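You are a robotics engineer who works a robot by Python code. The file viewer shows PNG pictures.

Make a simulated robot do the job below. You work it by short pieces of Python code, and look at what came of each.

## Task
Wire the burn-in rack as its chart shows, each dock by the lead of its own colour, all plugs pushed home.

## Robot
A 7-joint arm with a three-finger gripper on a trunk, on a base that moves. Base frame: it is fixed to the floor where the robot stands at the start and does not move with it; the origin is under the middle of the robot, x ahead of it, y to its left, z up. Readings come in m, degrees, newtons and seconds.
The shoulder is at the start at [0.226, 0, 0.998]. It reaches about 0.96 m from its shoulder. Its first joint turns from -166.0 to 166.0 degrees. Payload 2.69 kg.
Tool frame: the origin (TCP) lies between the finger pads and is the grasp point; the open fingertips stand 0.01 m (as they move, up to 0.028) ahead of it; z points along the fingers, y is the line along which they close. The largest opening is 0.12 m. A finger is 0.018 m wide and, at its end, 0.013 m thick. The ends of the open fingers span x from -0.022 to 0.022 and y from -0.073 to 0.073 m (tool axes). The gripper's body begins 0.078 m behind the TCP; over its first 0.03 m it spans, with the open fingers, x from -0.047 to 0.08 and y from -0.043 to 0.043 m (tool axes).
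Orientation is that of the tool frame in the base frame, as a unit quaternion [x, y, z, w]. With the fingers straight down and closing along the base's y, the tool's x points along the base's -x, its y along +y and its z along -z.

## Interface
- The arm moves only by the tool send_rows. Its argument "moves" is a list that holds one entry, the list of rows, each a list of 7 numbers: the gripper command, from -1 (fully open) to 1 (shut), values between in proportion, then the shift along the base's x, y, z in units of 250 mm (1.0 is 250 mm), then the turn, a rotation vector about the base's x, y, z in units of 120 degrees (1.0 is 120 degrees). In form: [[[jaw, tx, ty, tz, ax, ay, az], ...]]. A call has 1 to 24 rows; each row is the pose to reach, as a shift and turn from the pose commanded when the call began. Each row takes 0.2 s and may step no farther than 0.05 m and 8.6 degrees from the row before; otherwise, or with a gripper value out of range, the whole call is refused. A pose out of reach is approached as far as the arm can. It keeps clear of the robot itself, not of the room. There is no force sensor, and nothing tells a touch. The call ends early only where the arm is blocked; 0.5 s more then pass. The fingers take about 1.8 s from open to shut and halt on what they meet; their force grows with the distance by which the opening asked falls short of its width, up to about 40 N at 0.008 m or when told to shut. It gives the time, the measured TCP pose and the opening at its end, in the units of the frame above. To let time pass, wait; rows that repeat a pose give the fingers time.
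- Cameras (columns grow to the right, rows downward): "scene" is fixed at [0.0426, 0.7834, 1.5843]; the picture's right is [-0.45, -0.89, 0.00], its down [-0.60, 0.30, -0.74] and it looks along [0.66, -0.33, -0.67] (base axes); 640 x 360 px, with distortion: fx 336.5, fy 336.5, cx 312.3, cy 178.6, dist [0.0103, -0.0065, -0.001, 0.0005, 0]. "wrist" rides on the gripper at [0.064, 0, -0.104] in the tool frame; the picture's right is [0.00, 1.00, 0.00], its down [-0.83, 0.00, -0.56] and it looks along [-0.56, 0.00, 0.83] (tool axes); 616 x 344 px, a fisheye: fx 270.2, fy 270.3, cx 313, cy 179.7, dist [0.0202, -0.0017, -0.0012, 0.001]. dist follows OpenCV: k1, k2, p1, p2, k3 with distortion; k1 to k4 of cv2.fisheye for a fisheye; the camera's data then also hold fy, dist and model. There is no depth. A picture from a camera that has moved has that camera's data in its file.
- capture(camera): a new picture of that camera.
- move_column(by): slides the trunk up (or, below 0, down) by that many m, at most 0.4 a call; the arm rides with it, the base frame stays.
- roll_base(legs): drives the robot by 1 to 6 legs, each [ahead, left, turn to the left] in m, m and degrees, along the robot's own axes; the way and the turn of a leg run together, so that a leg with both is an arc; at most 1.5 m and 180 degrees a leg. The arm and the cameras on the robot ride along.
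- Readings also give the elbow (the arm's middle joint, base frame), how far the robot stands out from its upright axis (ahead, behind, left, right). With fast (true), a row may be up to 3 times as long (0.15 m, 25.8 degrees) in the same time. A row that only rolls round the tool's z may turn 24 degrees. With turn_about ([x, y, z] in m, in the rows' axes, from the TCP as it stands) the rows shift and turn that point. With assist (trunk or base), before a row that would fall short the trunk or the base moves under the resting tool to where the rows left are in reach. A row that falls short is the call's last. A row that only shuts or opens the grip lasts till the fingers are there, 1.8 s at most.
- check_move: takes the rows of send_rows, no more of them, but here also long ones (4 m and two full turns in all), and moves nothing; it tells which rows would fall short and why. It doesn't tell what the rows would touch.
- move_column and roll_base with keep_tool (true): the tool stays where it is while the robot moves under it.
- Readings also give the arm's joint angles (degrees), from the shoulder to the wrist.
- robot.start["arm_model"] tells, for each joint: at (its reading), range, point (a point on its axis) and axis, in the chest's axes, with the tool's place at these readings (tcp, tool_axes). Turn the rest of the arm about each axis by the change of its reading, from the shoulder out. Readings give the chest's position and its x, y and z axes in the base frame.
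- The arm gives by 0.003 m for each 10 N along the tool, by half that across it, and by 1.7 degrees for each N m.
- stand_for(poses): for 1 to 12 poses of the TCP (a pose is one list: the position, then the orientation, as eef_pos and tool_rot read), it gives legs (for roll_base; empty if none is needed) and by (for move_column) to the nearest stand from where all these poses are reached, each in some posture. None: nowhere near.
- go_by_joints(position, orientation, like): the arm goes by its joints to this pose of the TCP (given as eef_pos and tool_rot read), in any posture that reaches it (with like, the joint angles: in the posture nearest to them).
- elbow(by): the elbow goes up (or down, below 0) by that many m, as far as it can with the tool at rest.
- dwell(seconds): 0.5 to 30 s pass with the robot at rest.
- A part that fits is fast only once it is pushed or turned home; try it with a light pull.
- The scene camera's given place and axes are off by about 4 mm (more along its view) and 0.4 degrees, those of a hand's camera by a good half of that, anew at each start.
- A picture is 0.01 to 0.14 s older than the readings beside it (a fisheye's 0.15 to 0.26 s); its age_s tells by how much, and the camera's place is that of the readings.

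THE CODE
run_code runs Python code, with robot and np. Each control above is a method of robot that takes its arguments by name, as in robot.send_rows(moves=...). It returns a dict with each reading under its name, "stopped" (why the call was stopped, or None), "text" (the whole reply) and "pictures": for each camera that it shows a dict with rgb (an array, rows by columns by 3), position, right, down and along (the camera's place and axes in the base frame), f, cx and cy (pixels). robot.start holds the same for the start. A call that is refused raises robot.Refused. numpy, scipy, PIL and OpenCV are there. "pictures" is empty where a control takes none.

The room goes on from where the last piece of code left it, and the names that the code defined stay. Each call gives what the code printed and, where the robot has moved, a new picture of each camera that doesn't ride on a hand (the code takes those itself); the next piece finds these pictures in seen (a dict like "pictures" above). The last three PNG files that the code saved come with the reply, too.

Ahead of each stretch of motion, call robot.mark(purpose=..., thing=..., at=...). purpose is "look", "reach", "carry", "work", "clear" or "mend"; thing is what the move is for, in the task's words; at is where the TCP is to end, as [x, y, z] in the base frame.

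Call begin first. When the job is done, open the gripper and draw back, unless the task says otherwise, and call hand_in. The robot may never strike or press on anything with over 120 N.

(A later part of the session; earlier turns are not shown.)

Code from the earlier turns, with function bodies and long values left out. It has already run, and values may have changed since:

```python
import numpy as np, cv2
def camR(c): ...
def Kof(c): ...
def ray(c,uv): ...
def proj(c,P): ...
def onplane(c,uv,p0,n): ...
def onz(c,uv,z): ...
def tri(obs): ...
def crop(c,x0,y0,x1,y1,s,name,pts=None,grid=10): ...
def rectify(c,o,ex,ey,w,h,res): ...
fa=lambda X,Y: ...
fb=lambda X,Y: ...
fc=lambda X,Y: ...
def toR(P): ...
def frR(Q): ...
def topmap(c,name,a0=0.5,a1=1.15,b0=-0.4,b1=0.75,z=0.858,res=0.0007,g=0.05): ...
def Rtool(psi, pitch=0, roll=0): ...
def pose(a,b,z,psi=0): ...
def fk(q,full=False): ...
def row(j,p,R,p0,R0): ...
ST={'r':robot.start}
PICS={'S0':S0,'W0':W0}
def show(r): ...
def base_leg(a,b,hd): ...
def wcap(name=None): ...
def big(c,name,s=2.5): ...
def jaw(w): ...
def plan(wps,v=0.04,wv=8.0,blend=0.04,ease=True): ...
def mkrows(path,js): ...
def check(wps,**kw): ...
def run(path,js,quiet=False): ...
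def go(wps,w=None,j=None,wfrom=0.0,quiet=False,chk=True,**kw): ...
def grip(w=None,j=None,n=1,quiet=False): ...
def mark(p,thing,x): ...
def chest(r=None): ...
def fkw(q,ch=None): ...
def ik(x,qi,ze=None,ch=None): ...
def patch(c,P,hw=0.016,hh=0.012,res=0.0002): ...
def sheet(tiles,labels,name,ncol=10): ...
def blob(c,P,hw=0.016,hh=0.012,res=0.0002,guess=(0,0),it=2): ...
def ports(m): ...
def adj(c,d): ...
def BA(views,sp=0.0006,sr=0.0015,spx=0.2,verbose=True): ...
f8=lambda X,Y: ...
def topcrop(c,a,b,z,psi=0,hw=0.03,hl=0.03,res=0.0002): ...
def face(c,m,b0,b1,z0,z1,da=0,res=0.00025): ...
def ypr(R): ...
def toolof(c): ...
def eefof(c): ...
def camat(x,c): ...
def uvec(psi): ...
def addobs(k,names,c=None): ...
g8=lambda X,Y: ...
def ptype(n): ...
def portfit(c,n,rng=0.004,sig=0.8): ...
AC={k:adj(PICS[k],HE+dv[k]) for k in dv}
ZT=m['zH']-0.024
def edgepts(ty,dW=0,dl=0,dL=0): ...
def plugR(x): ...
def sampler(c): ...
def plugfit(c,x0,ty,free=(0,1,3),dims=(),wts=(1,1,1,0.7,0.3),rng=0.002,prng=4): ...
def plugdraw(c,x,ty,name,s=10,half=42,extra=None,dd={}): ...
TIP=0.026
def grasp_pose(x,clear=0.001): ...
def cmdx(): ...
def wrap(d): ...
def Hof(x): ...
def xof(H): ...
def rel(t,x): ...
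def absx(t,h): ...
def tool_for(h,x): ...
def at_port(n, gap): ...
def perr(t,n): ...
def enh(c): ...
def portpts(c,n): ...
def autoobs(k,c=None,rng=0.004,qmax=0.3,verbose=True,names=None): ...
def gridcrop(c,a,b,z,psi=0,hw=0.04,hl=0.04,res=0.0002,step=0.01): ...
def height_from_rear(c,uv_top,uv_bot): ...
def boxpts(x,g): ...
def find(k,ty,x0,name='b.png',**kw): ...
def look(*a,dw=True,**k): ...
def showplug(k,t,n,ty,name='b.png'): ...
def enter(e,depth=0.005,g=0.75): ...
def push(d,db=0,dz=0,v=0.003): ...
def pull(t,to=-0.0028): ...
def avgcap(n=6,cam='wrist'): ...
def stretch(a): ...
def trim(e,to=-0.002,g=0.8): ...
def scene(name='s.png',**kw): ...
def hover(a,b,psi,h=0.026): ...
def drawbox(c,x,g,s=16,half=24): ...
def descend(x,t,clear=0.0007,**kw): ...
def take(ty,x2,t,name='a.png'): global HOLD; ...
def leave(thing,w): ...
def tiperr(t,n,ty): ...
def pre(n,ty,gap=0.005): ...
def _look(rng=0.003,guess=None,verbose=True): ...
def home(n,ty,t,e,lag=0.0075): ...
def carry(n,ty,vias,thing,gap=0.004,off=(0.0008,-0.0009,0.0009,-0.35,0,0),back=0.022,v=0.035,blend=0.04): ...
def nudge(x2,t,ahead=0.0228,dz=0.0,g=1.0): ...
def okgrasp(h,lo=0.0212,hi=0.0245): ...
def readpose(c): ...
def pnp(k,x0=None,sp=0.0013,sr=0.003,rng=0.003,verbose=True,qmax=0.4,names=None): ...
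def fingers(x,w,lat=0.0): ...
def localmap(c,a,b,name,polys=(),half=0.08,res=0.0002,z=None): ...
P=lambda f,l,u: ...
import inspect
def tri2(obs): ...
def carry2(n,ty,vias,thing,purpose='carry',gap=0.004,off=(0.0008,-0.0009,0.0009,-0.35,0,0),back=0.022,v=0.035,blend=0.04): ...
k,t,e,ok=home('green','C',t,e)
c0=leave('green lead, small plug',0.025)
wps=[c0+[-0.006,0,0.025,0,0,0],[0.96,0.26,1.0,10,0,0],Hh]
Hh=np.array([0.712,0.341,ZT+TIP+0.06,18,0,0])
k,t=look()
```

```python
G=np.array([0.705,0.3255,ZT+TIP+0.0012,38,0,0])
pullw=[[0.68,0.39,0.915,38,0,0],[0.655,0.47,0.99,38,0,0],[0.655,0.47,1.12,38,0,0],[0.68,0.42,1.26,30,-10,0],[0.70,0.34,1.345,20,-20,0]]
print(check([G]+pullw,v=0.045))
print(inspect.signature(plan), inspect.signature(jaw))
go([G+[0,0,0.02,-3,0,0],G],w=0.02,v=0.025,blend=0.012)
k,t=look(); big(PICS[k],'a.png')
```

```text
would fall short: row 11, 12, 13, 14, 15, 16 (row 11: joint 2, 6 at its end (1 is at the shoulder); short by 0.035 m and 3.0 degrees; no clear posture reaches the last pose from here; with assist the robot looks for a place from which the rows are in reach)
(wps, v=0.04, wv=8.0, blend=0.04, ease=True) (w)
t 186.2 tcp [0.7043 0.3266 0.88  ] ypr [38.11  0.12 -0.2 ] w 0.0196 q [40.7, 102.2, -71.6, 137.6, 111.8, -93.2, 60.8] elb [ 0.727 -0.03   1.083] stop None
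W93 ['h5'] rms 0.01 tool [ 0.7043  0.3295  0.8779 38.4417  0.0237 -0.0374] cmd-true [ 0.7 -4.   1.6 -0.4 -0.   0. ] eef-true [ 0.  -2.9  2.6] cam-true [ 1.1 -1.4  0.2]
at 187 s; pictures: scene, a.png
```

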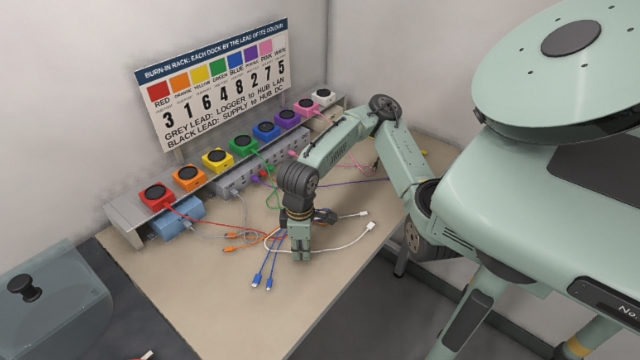

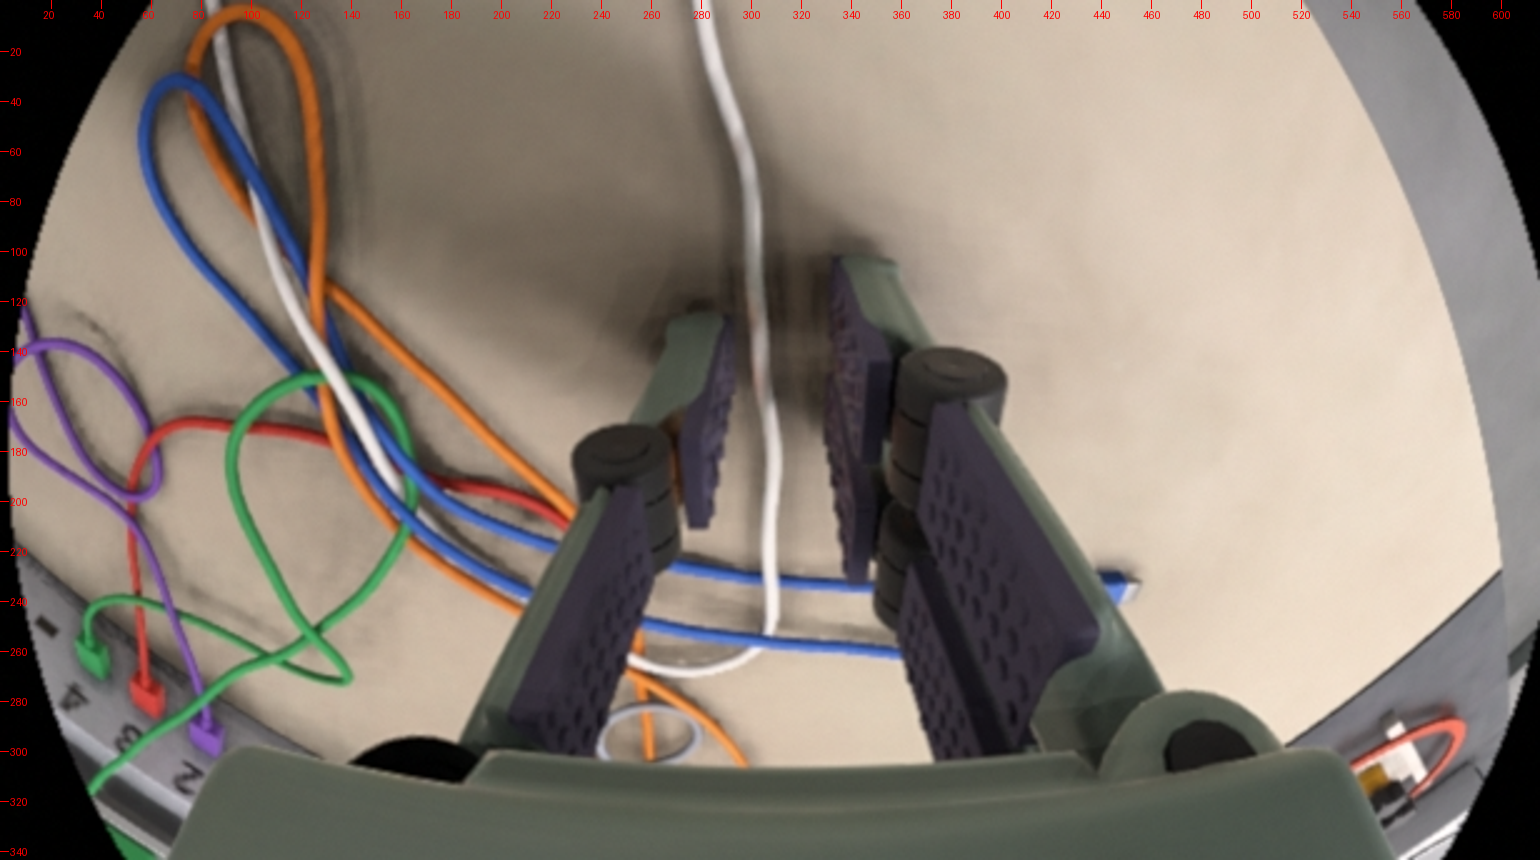

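```python
cands={
'a':[[0.68,0.39,0.915,38,0,0],[0.655,0.47,0.99,45,-8,0],[0.655,0.47,1.12,50,-25,0],[0.68,0.44,1.26,45,-45,0],[0.71,0.38,1.33,38,-55,0]],
'b':[[0.68,0.39,0.915,38,0,0],[0.655,0.47,0.99,38,-10,0],[0.655,0.47,1.12,38,-30,0],[0.68,0.44,1.26,38,-50,0],[0.71,0.38,1.33,38,-60,0]],
'c':[[0.68,0.39,0.915,38,0,0],[0.655,0.50,0.97,38,0,0],[0.64,0.60,1.05,38,0,0],[0.64,0.60,1.13,38,-10,0]],
'd':[[0.68,0.39,0.915,38,0,0],[0.655,0.47,0.99,45,-8,0],[0.655,0.50,1.12,50,-20,0],[0.70,0.48,1.26,50,-35,0],[0.74,0.42,1.33,40,-45,0]],
}
for n,w_ in cands.items():
    print(n); tx=check(w_,v=0.045)
    if 'every row' in tx: print(tx)
```

```text
a
b
c
d
at 187 s; pictures: scene
```

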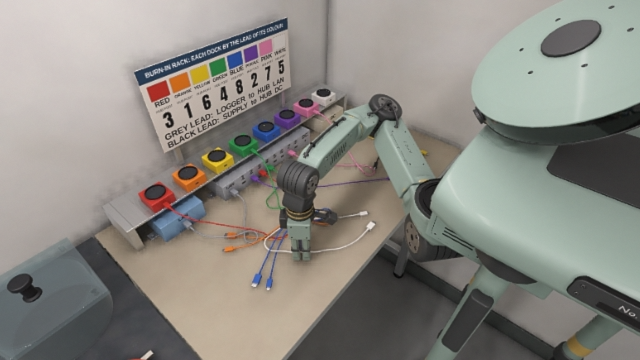

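```python
for n,w_ in cands.items():
    print(n,len(plan(w_,v=0.045)),check(w_,v=0.045))
print(robot.start['arm_model'])
print({kk:v for kk,v in ST['r'].items() if kk not in('pictures','text')})
```

```text
a 14 would fall short: row 8, 9, 10, 11, 12, 13, 14 (row 8: joint 2, 6 at its end (1 is at the shoulder); short by 0.04 m and 5.0 degrees; no clear posture reaches the last pose from here; it does with the base 0.3 m ahead and 0.0 to the left; with assist the robot looks for a place from which the rows are in reach)
b 14 would fall short: row 8, 9, 10, 11, 12, 13, 14 (row 8: joint 2, 6 at its end (1 is at the shoulder); short by 0.034 m and 5.0 degrees; no clear posture reaches the last pose from here; it does with the base 0.141 m ahead and 0.141 to the left; with assist the robot looks for a place from which the rows are in reach)
c 11 would fall short: row 11 (row 11: joint 2, 6 at its end (1 is at the shoulder); short by 0.006 m and 1.0 degrees; no clear posture reaches the last pose from here; it does with the base 0.1 m ahead and 0.0 to the left; it does with the tool turned by [-4.0, 14.0, -2.0] degrees about the base axes; with assist the robot looks for a place from which the rows are in reach)
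d 14 would fall short: row 8, 9, 10, 11, 12, 13, 14 (row 8: joint 2, 6 at its end (1 is at the shoulder); short by 0.034 m and 3.0 degrees; no clear posture reaches the last pose from here; it does with the base 0.45 m ahead and 0.0 to the left; with assist the robot looks for a place from which the rows are in reach)
{'at': [15.39, 121.55, -47.09, 105.01, -43.54, 115.16, -66.74], 'range': [[-164.0, 164.0], [-66.0, 124.0], [-147.0, 147.0], [2.0, 147.0], [-164.0, 164.0], [-115.0, 115.0], [-172.0, 172.0]], 'point': [[0.1, 0.0, 0.1], [0.1, 0.0, 0.0], [0.1887, -0.0244, 0.0565], [0.3905, -0.0532, 0.2088], [0.3761, 0.0423, 0.2809], [0.2887, 0.2459, 0.3849], [0.2887, 0.2459, 0.3149]], 'axis': [[0.0, 0.0, -1.0], [-0.2653, -0.9642, 0.0], [0.8217, -0.2261, 0.5232], [-0.5501, -0.5548, 0.6242], [-0.3569, 0.8319, 0.425], [-0.9188, -0.3946, 0.0008], [-0.0007, -0.0006, -1.0]], 'slides': [False, False, False, False, False, False, False], 'tcp': [0.2885, 0.2458, 0.1495], 'tool_axes': [[-1.0, 0.0003, 0.0007], [0.0003, 1.0, -0.0006], [-0.0007, -0.0006, -1.0]]}
{'stopped': None, 'time': 186.7, 'eef_pos': [0.5184, 0.5779, 0.8805], 'tool_rot': [-0.509, 0.861, -0.002, 0.0], 'gripper_width': 0.0196, 'joint angles': [40.7, 102.3, -71.6, 137.6, 111.8, -93.2, 61.0], 'elbow': [0.6795, 0.2593, 1.0829], 'trunk travel left (down, up)': [-0.575, 0.038], 'robot x, y, heading': [0.1302, 0.2479, 22.4], 'stands out': [0.585, 0.306, 0.306, 0.306], 'chest position': [0.2452, 0.2952, 0.9962], 'chest axes': [[0.9225, 0.3861, 0.0], [-0.3861, 0.9225, 0.0], [0.0, 0.0, 1.0]]}
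at 187 s; pictures: scene
```

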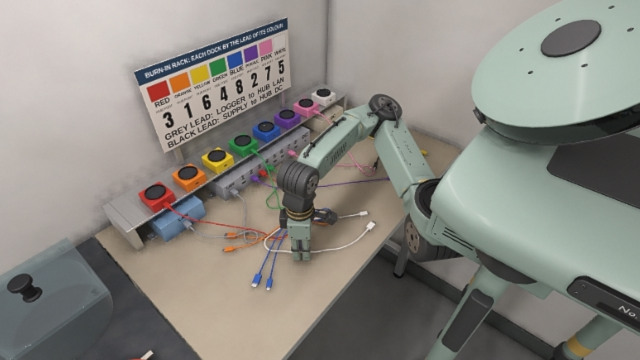

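```python
grip(j=1.0)
mark('work','white lead',[0.51,0.63,0.97,38,0,0])
print(check([[0.695,0.345,0.905,38,0,0],[0.60,0.50,0.95,38,0,0],[0.51,0.63,0.97,38,0,0],[0.48,0.66,0.97,38,0,0]],v=0.03))
go([[0.695,0.345,0.905,38,0,0],[0.595,0.51,0.95,38,0,0]],v=0.028,blend=0.02)
r=robot.dwell(seconds=0.5); ST['r']=r
S=scene('s.png',a0=0.54,a1=1.04,b0=0.0,b1=0.66,res=0.0005,g=0.05)
```

```text
t 187.7 tcp [0.7043 0.3266 0.8805] ypr [37.95  0.12 -0.2 ] w 0.0008 q [40.7, 102.3, -71.5, 137.6, 111.8, -93.2, 61.0] elb [ 0.727 -0.03   1.083] stop None
every row is in reach
t 190.2 tcp [0.5943 0.5094 0.9491] ypr [37.85  0.08 -0.35] w 0.0006 q [0.6, 111.8, -70.5, 121.3, 118.8, -94.5, 87.1] elb [0.773 0.199 1.143] stop None
at 191 s; pictures: scene, s.png
```

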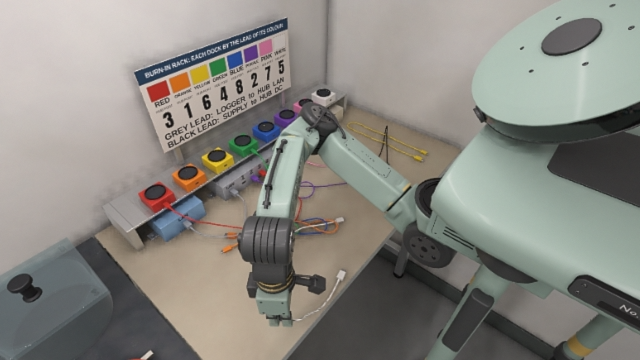

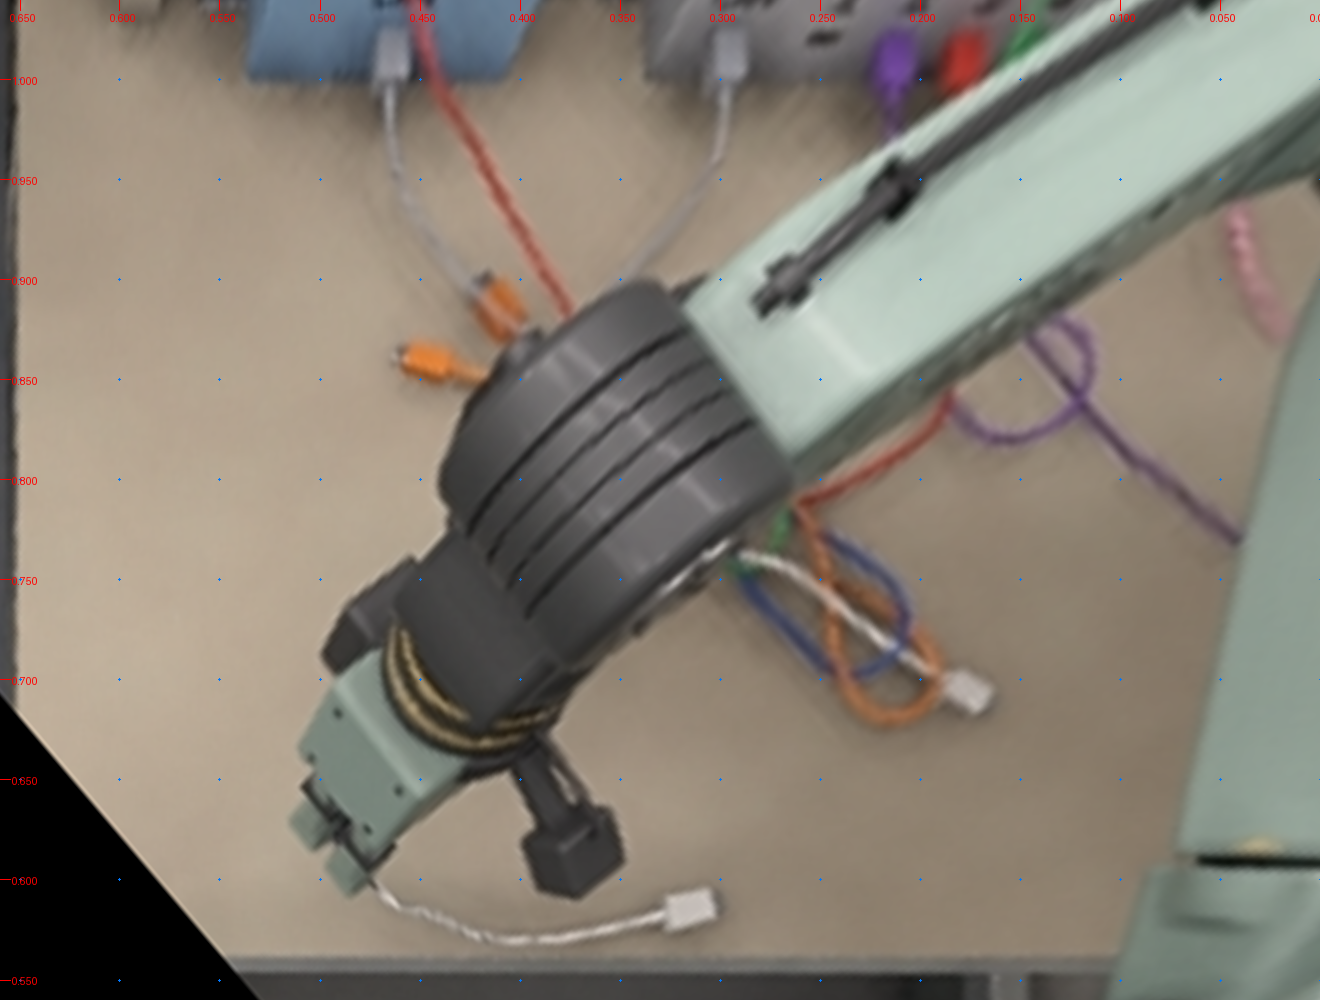

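```python
k,t=look(dw=False); big(PICS[k],'a.png'); localmap(AC[k],0.72,0.35,'b.png',half=0.2,res=0.00035)
```

```text
W94 ['h1'] rms 0.00 tool [ 0.5931  0.5118  0.9475 38.4093  0.0902 -0.0765] cmd-true [ 1.9 -1.8  2.5 -0.4 -0.1  0.1] eef-true [ 1.  -2.6  1.2] cam-true [ 0.3 -0.7  1. ]
at 191 s; pictures: a.png, b.png
```

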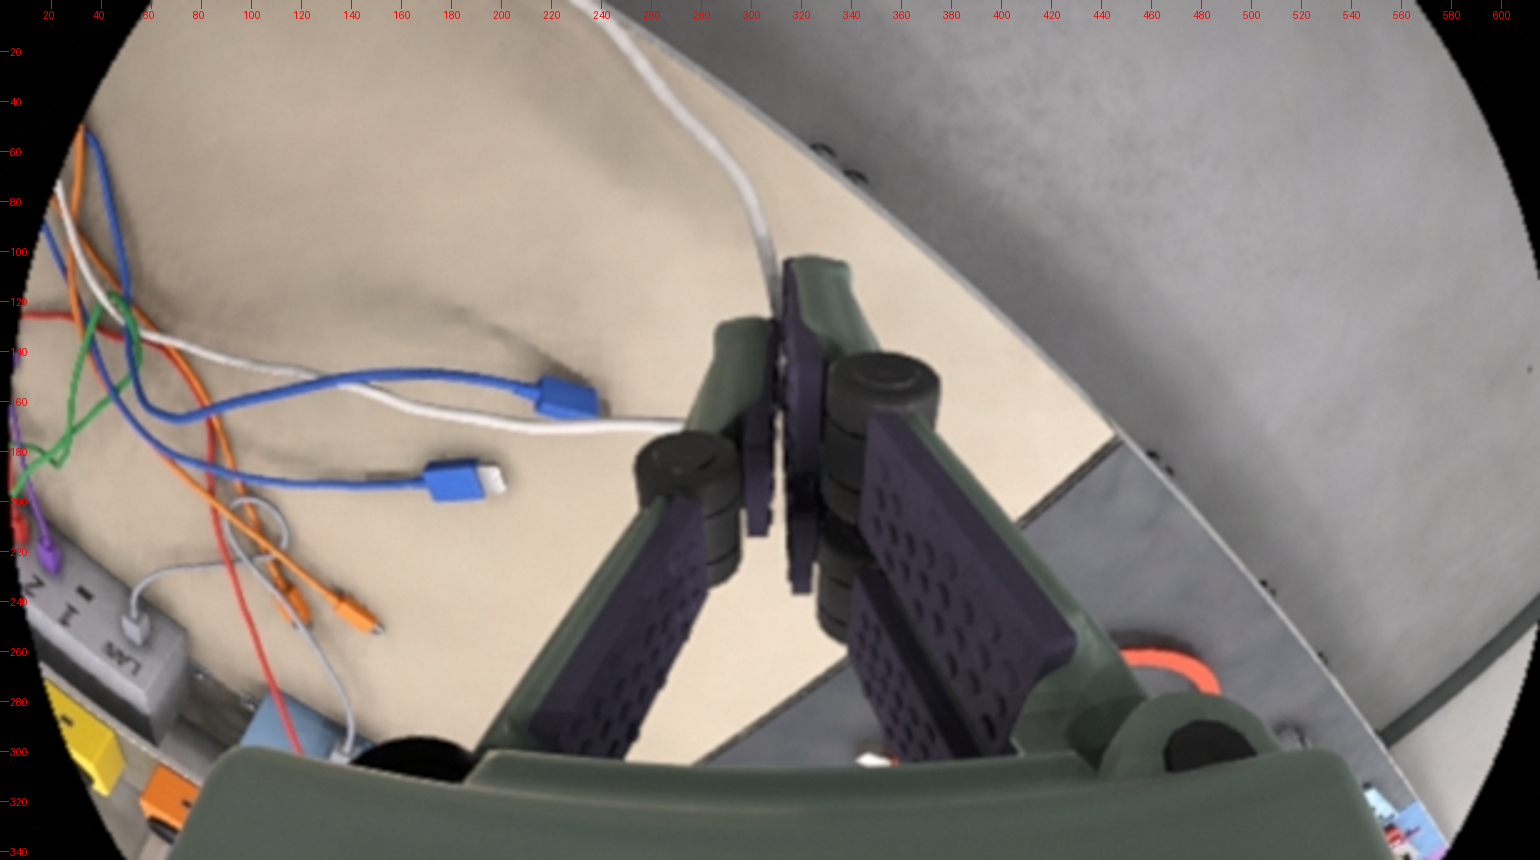

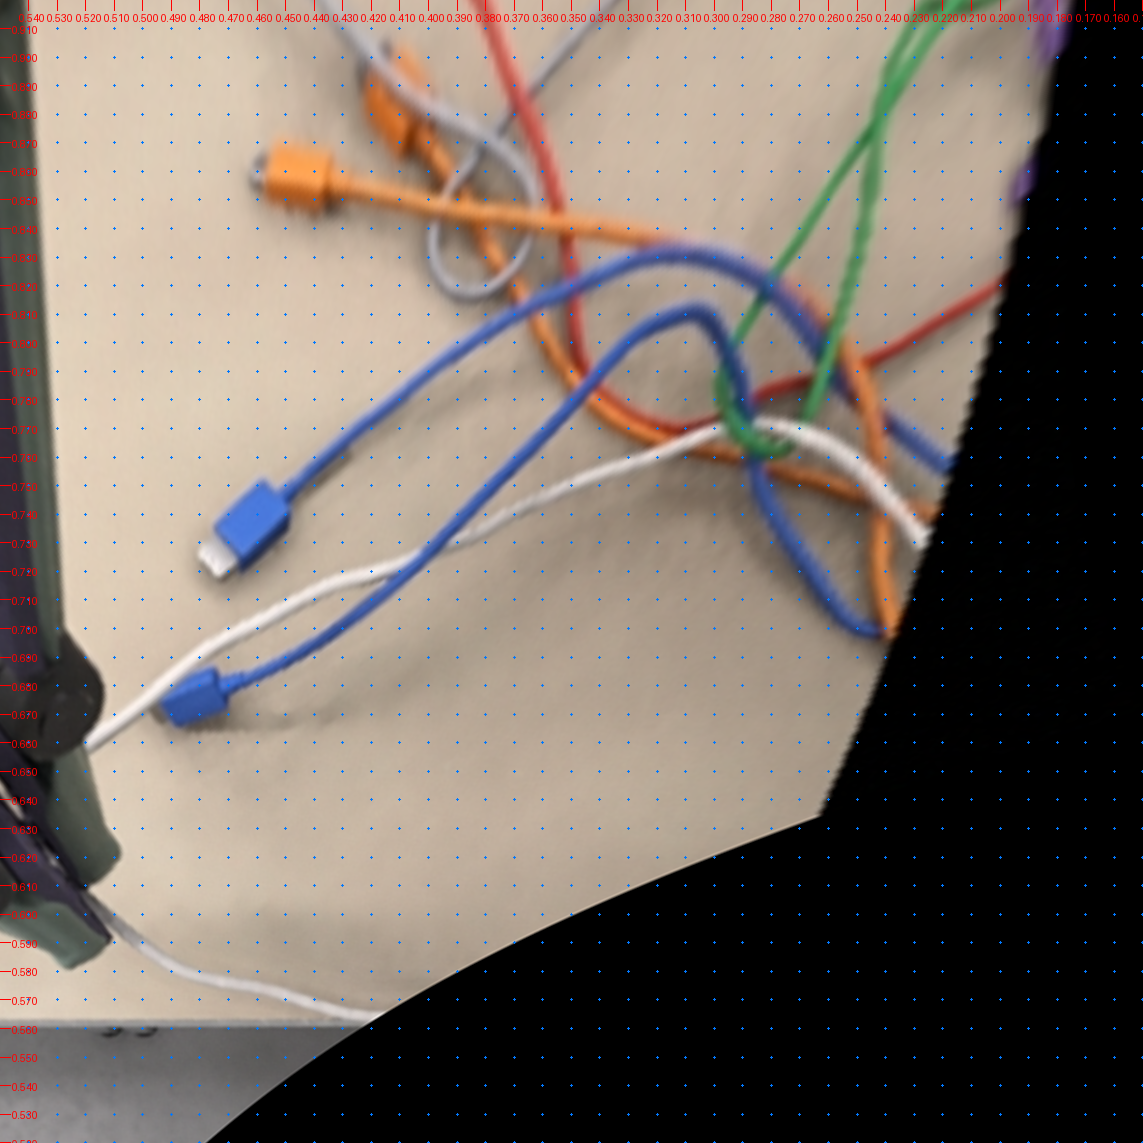

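```python
W=avgcap(3,'wrist')
crop(W,5,30,165,230,5.5,'a.png',grid=10)
print('gadget',[toR(onz(AC[k],uv,z)).round(3) for uv in [(465,260),(485,272),(350,303)] for z in (0.855,0.88)])
print('gadget W92',[toR(onz(AC['W92'],uv,z)).round(3) for uv in [(597,183),(548,255),(560,270),(610,180)] for z in (0.855,)])
S=scene('s.png',a0=0.62,a1=0.86,b0=0.1,b1=0.36,res=0.00025,g=0.02)
```

```text
gadget [array([[0.621, 0.786, 0.855]]), array([[0.611, 0.746, 0.88 ]]), array([[0.617, 0.849, 0.855]]), array([[0.608, 0.801, 0.88 ]]), array([[0.777, 0.724, 0.855]]), array([[0.747, 0.692, 0.88 ]])]
gadget W92 [array([[0.653, 0.728, 0.855]]), array([[0.788, 0.754, 0.855]]), array([[0.815, 0.85 , 0.855]]), array([[0.637, 0.762, 0.855]])]
at 191 s; pictures: a.png, s.png
```

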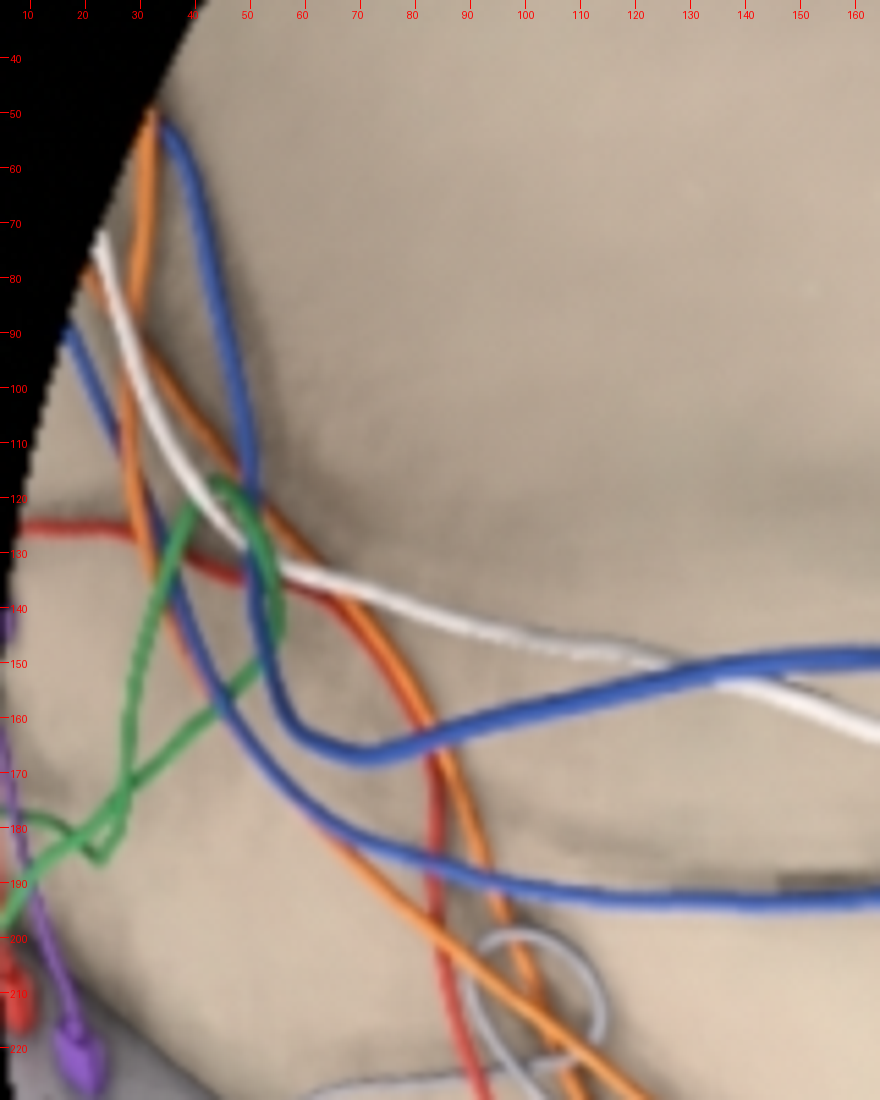

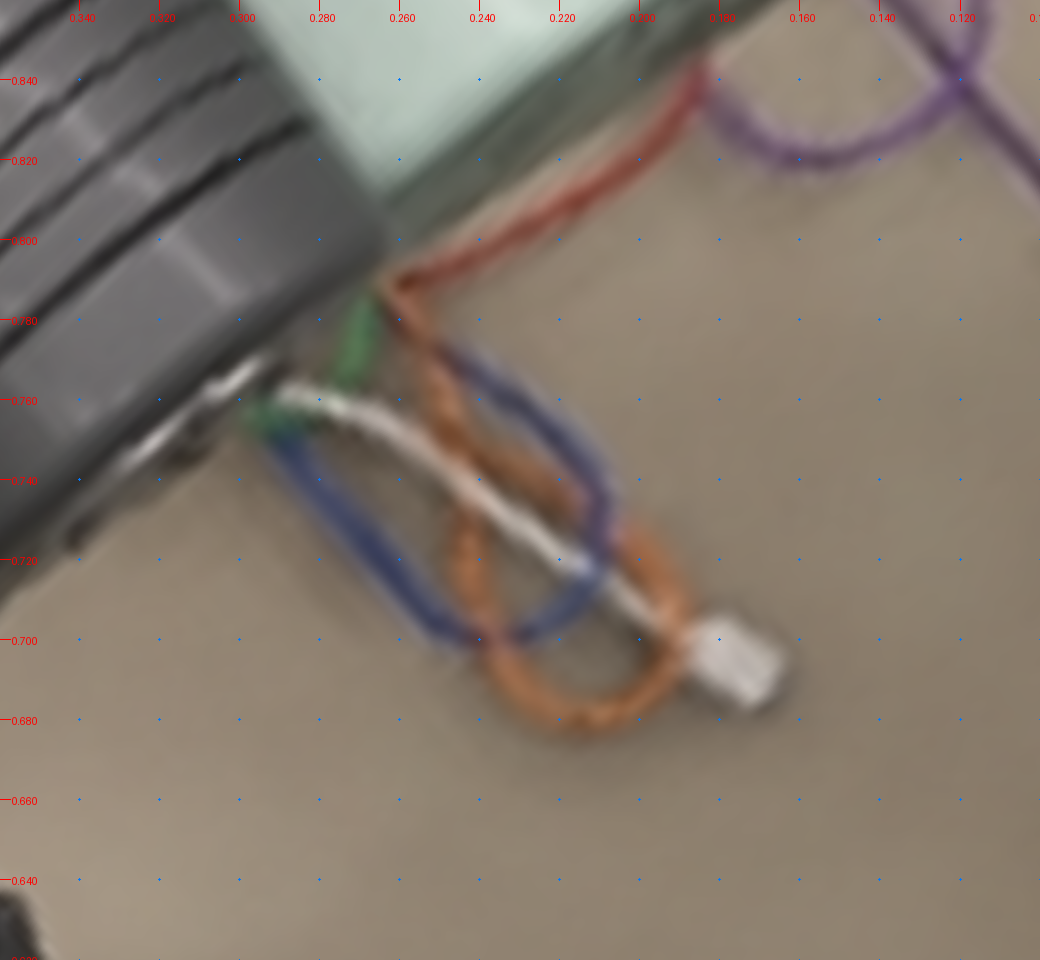

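```python
def watch(a0=0.62,a1=0.92,b0=0.12,b1=0.5):
    global k,t
    k,t=look(); localmap(AC[k],0.76,0.33,'b.png',half=0.16,res=0.0003); big(PICS[k],'a.png')
    S=scene('s.png',a0=0.54,a1=1.04,b0=0.0,b1=0.66,res=0.0006,g=0.05)
go([[0.585,0.585,0.97,12,0,0]],v=0.02)
watch()
```

```text
t 192.7 tcp [0.5855 0.5875 0.97  ] ypr [11.79 -0.11 -0.03] w 0.0 q [-12.4, 112.0, -73.9, 107.6, 115.9, -97.7, 112.5] elb [0.757 0.274 1.14 ] stop None
W95 ['h1', 'h5', 'blue', 'h6', 'h8'] rms 0.11 tool [ 0.5853  0.59    0.9682 12.1984  0.3428  0.1932] cmd-true [-0.3 -5.   1.8 -0.2 -0.3 -0.2] eef-true [ 0.2 -2.6  1.8] cam-true [ 0.7 -3.6  0. ]
at 195 s; pictures: scene, b.png, a.png, s.png
```

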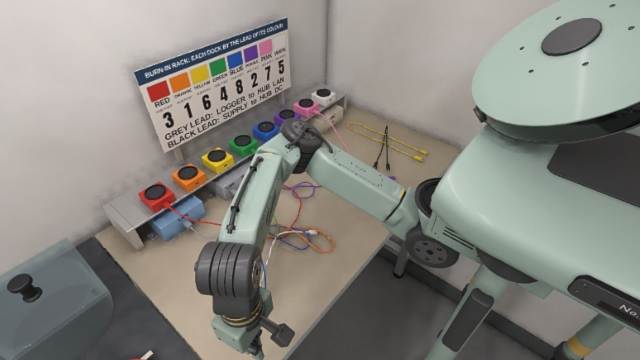

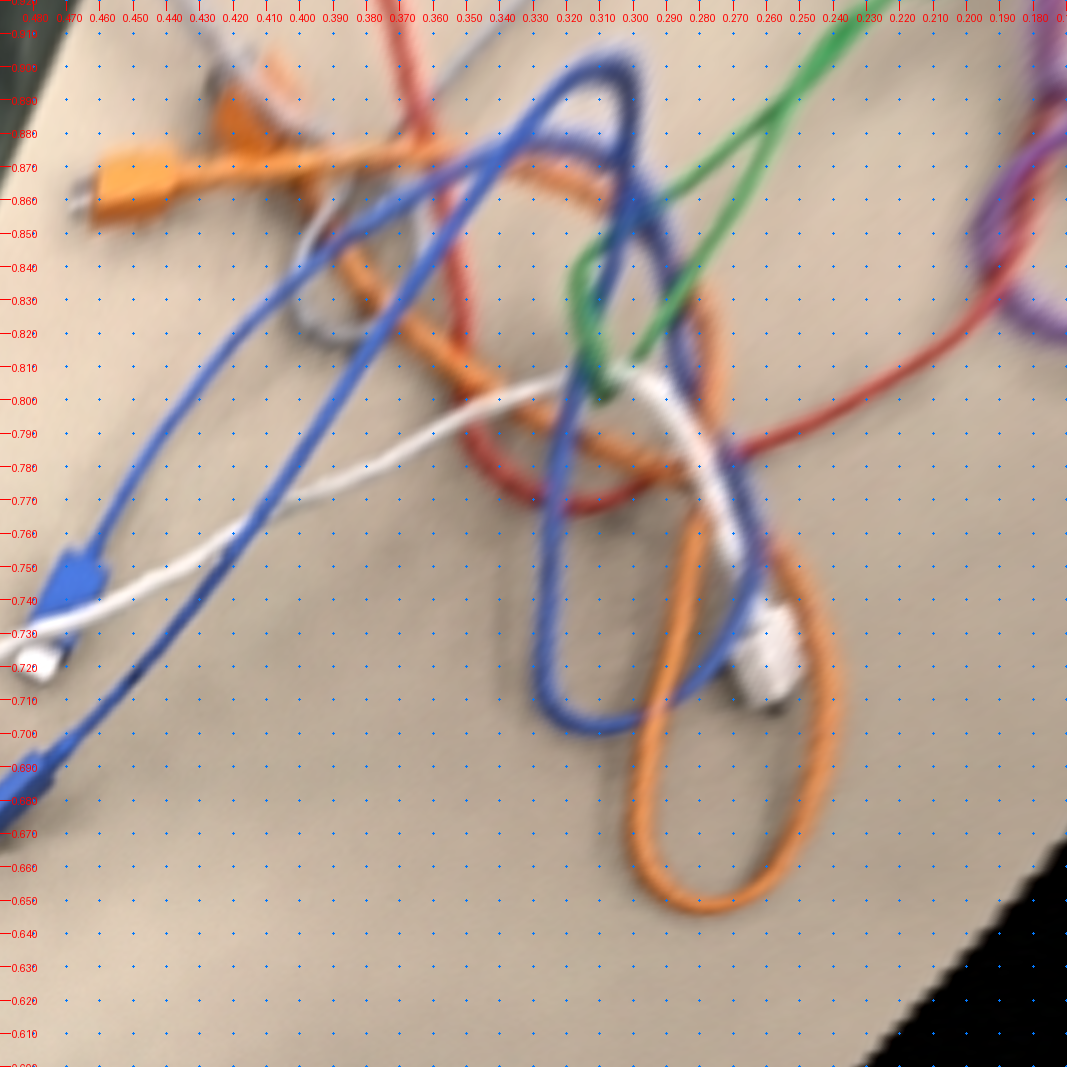

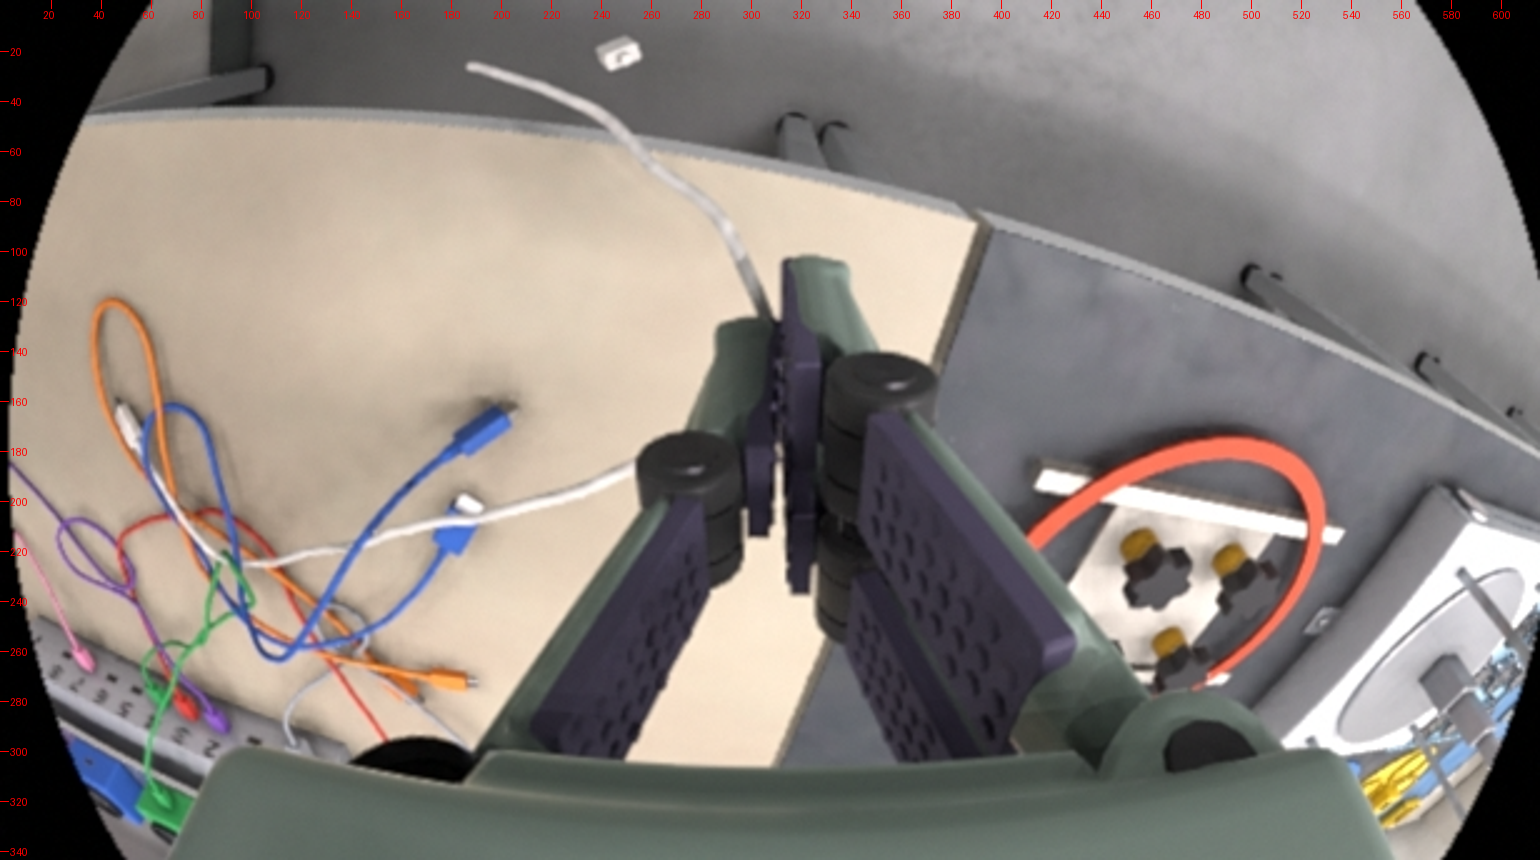

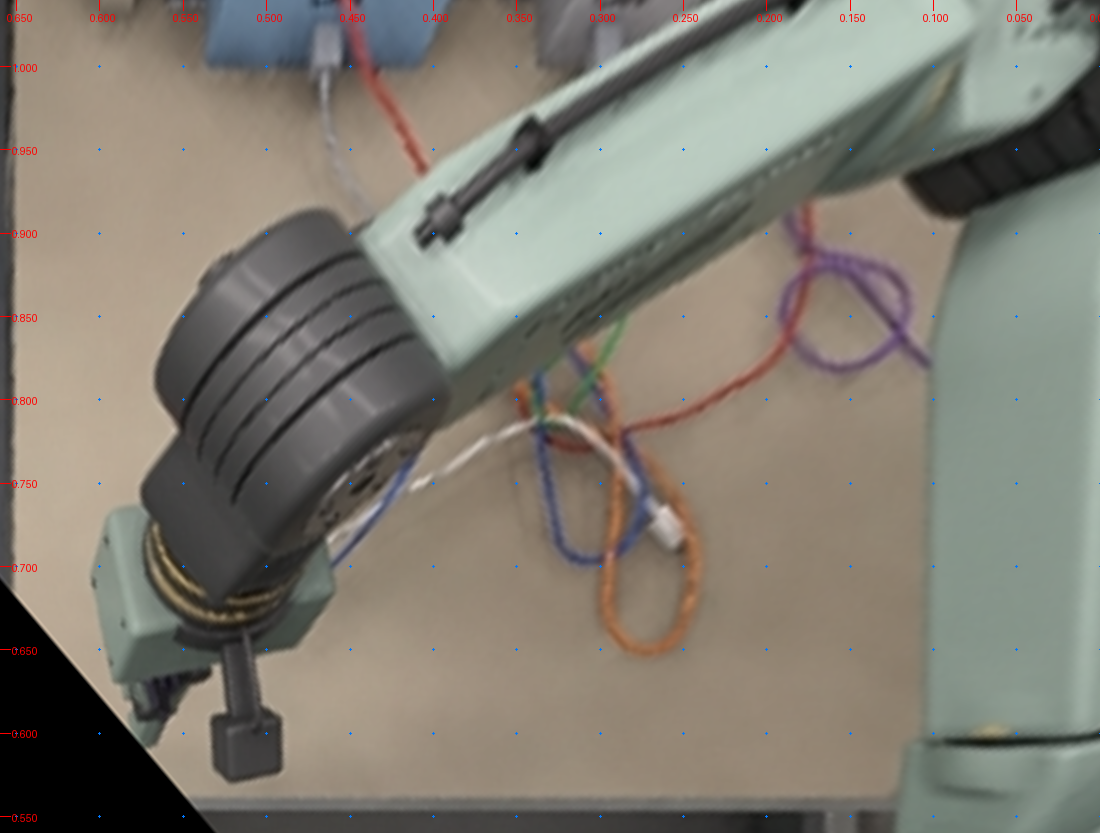

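```python
W=wcap() if False else avgcap(1,'wrist')
crop(W,160,0,330,120,7,'a.png',grid=10)
crop(PICS[k],160,0,330,120,7,'b.png',grid=10)
S=avgcap(2,'scene'); crop(S,220,260,380,360,7,'c.png',grid=10)
```

```text
at 198 s; pictures: a.png, b.png, c.png
```

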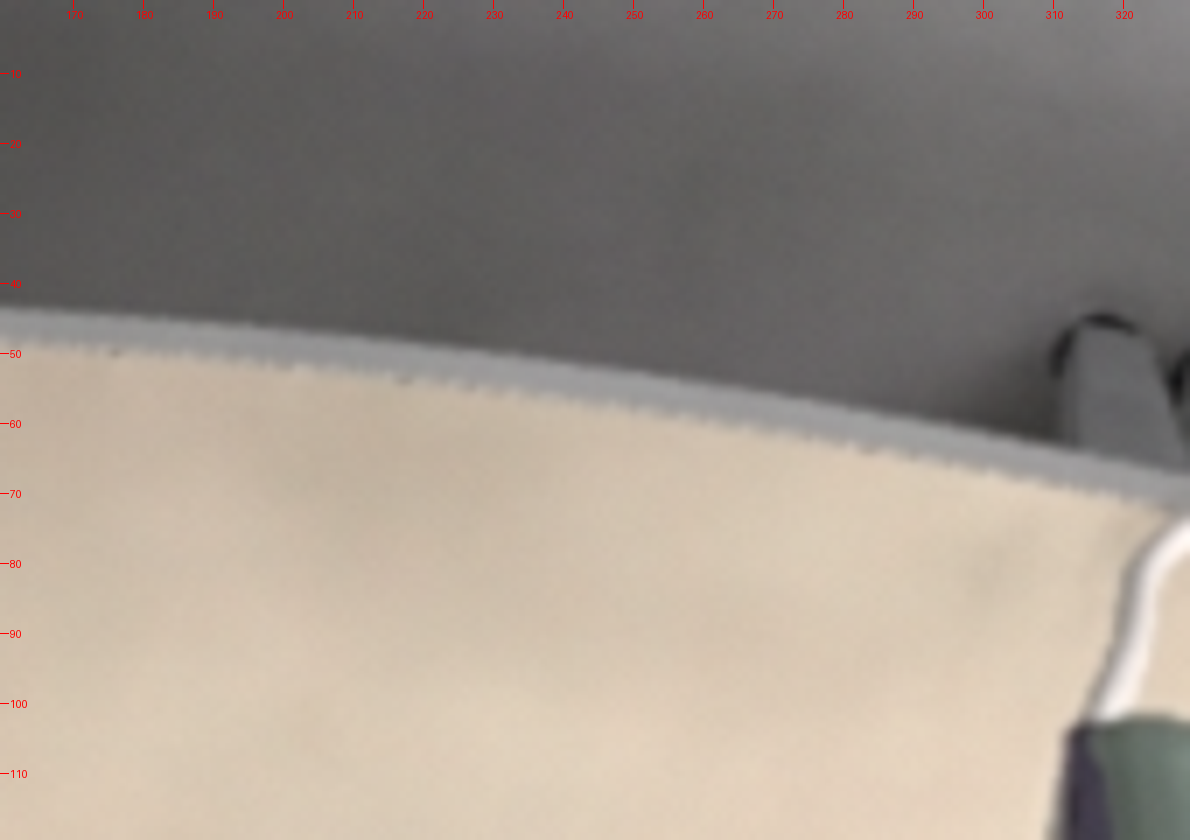

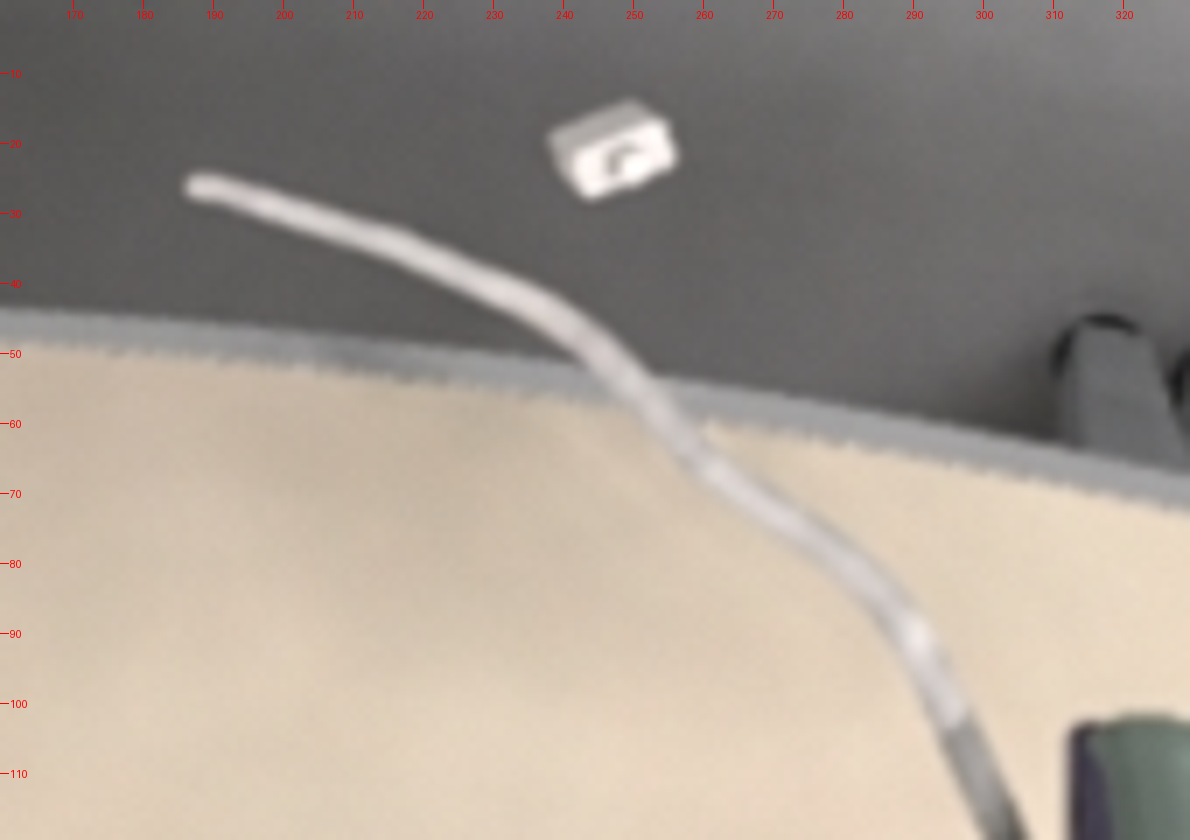

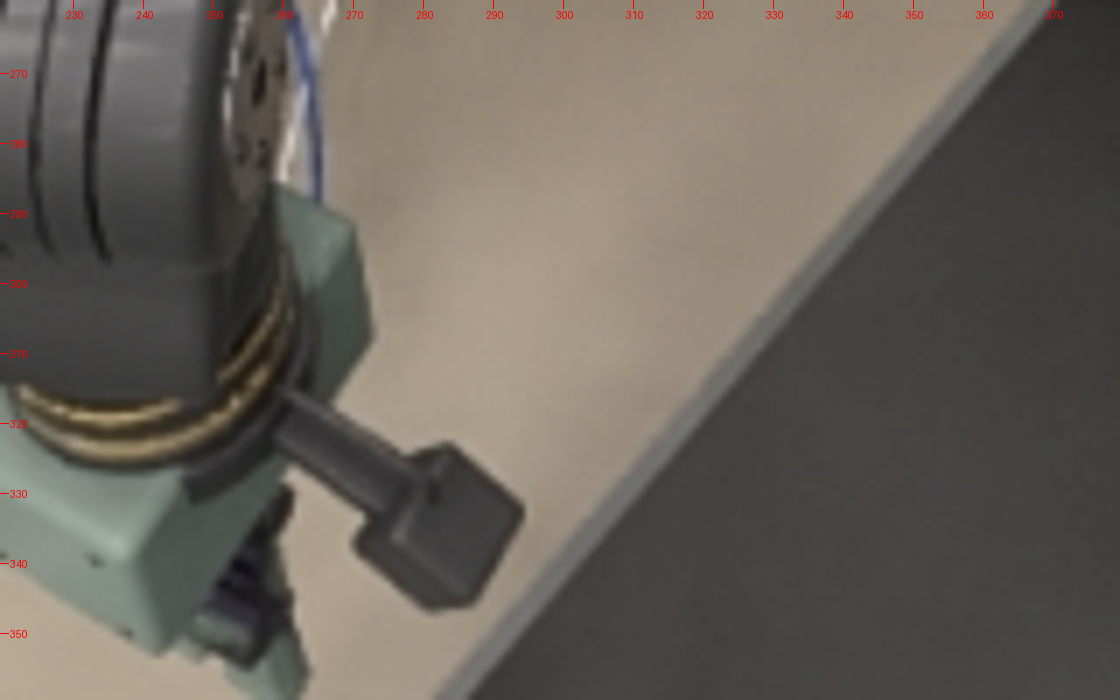

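```python
W=avgcap(1,'wrist'); big(W,'a.png'); crop(W,290,20,420,130,8,'b.png',grid=10)
```

```text
at 200 s; pictures: a.png, b.png
```

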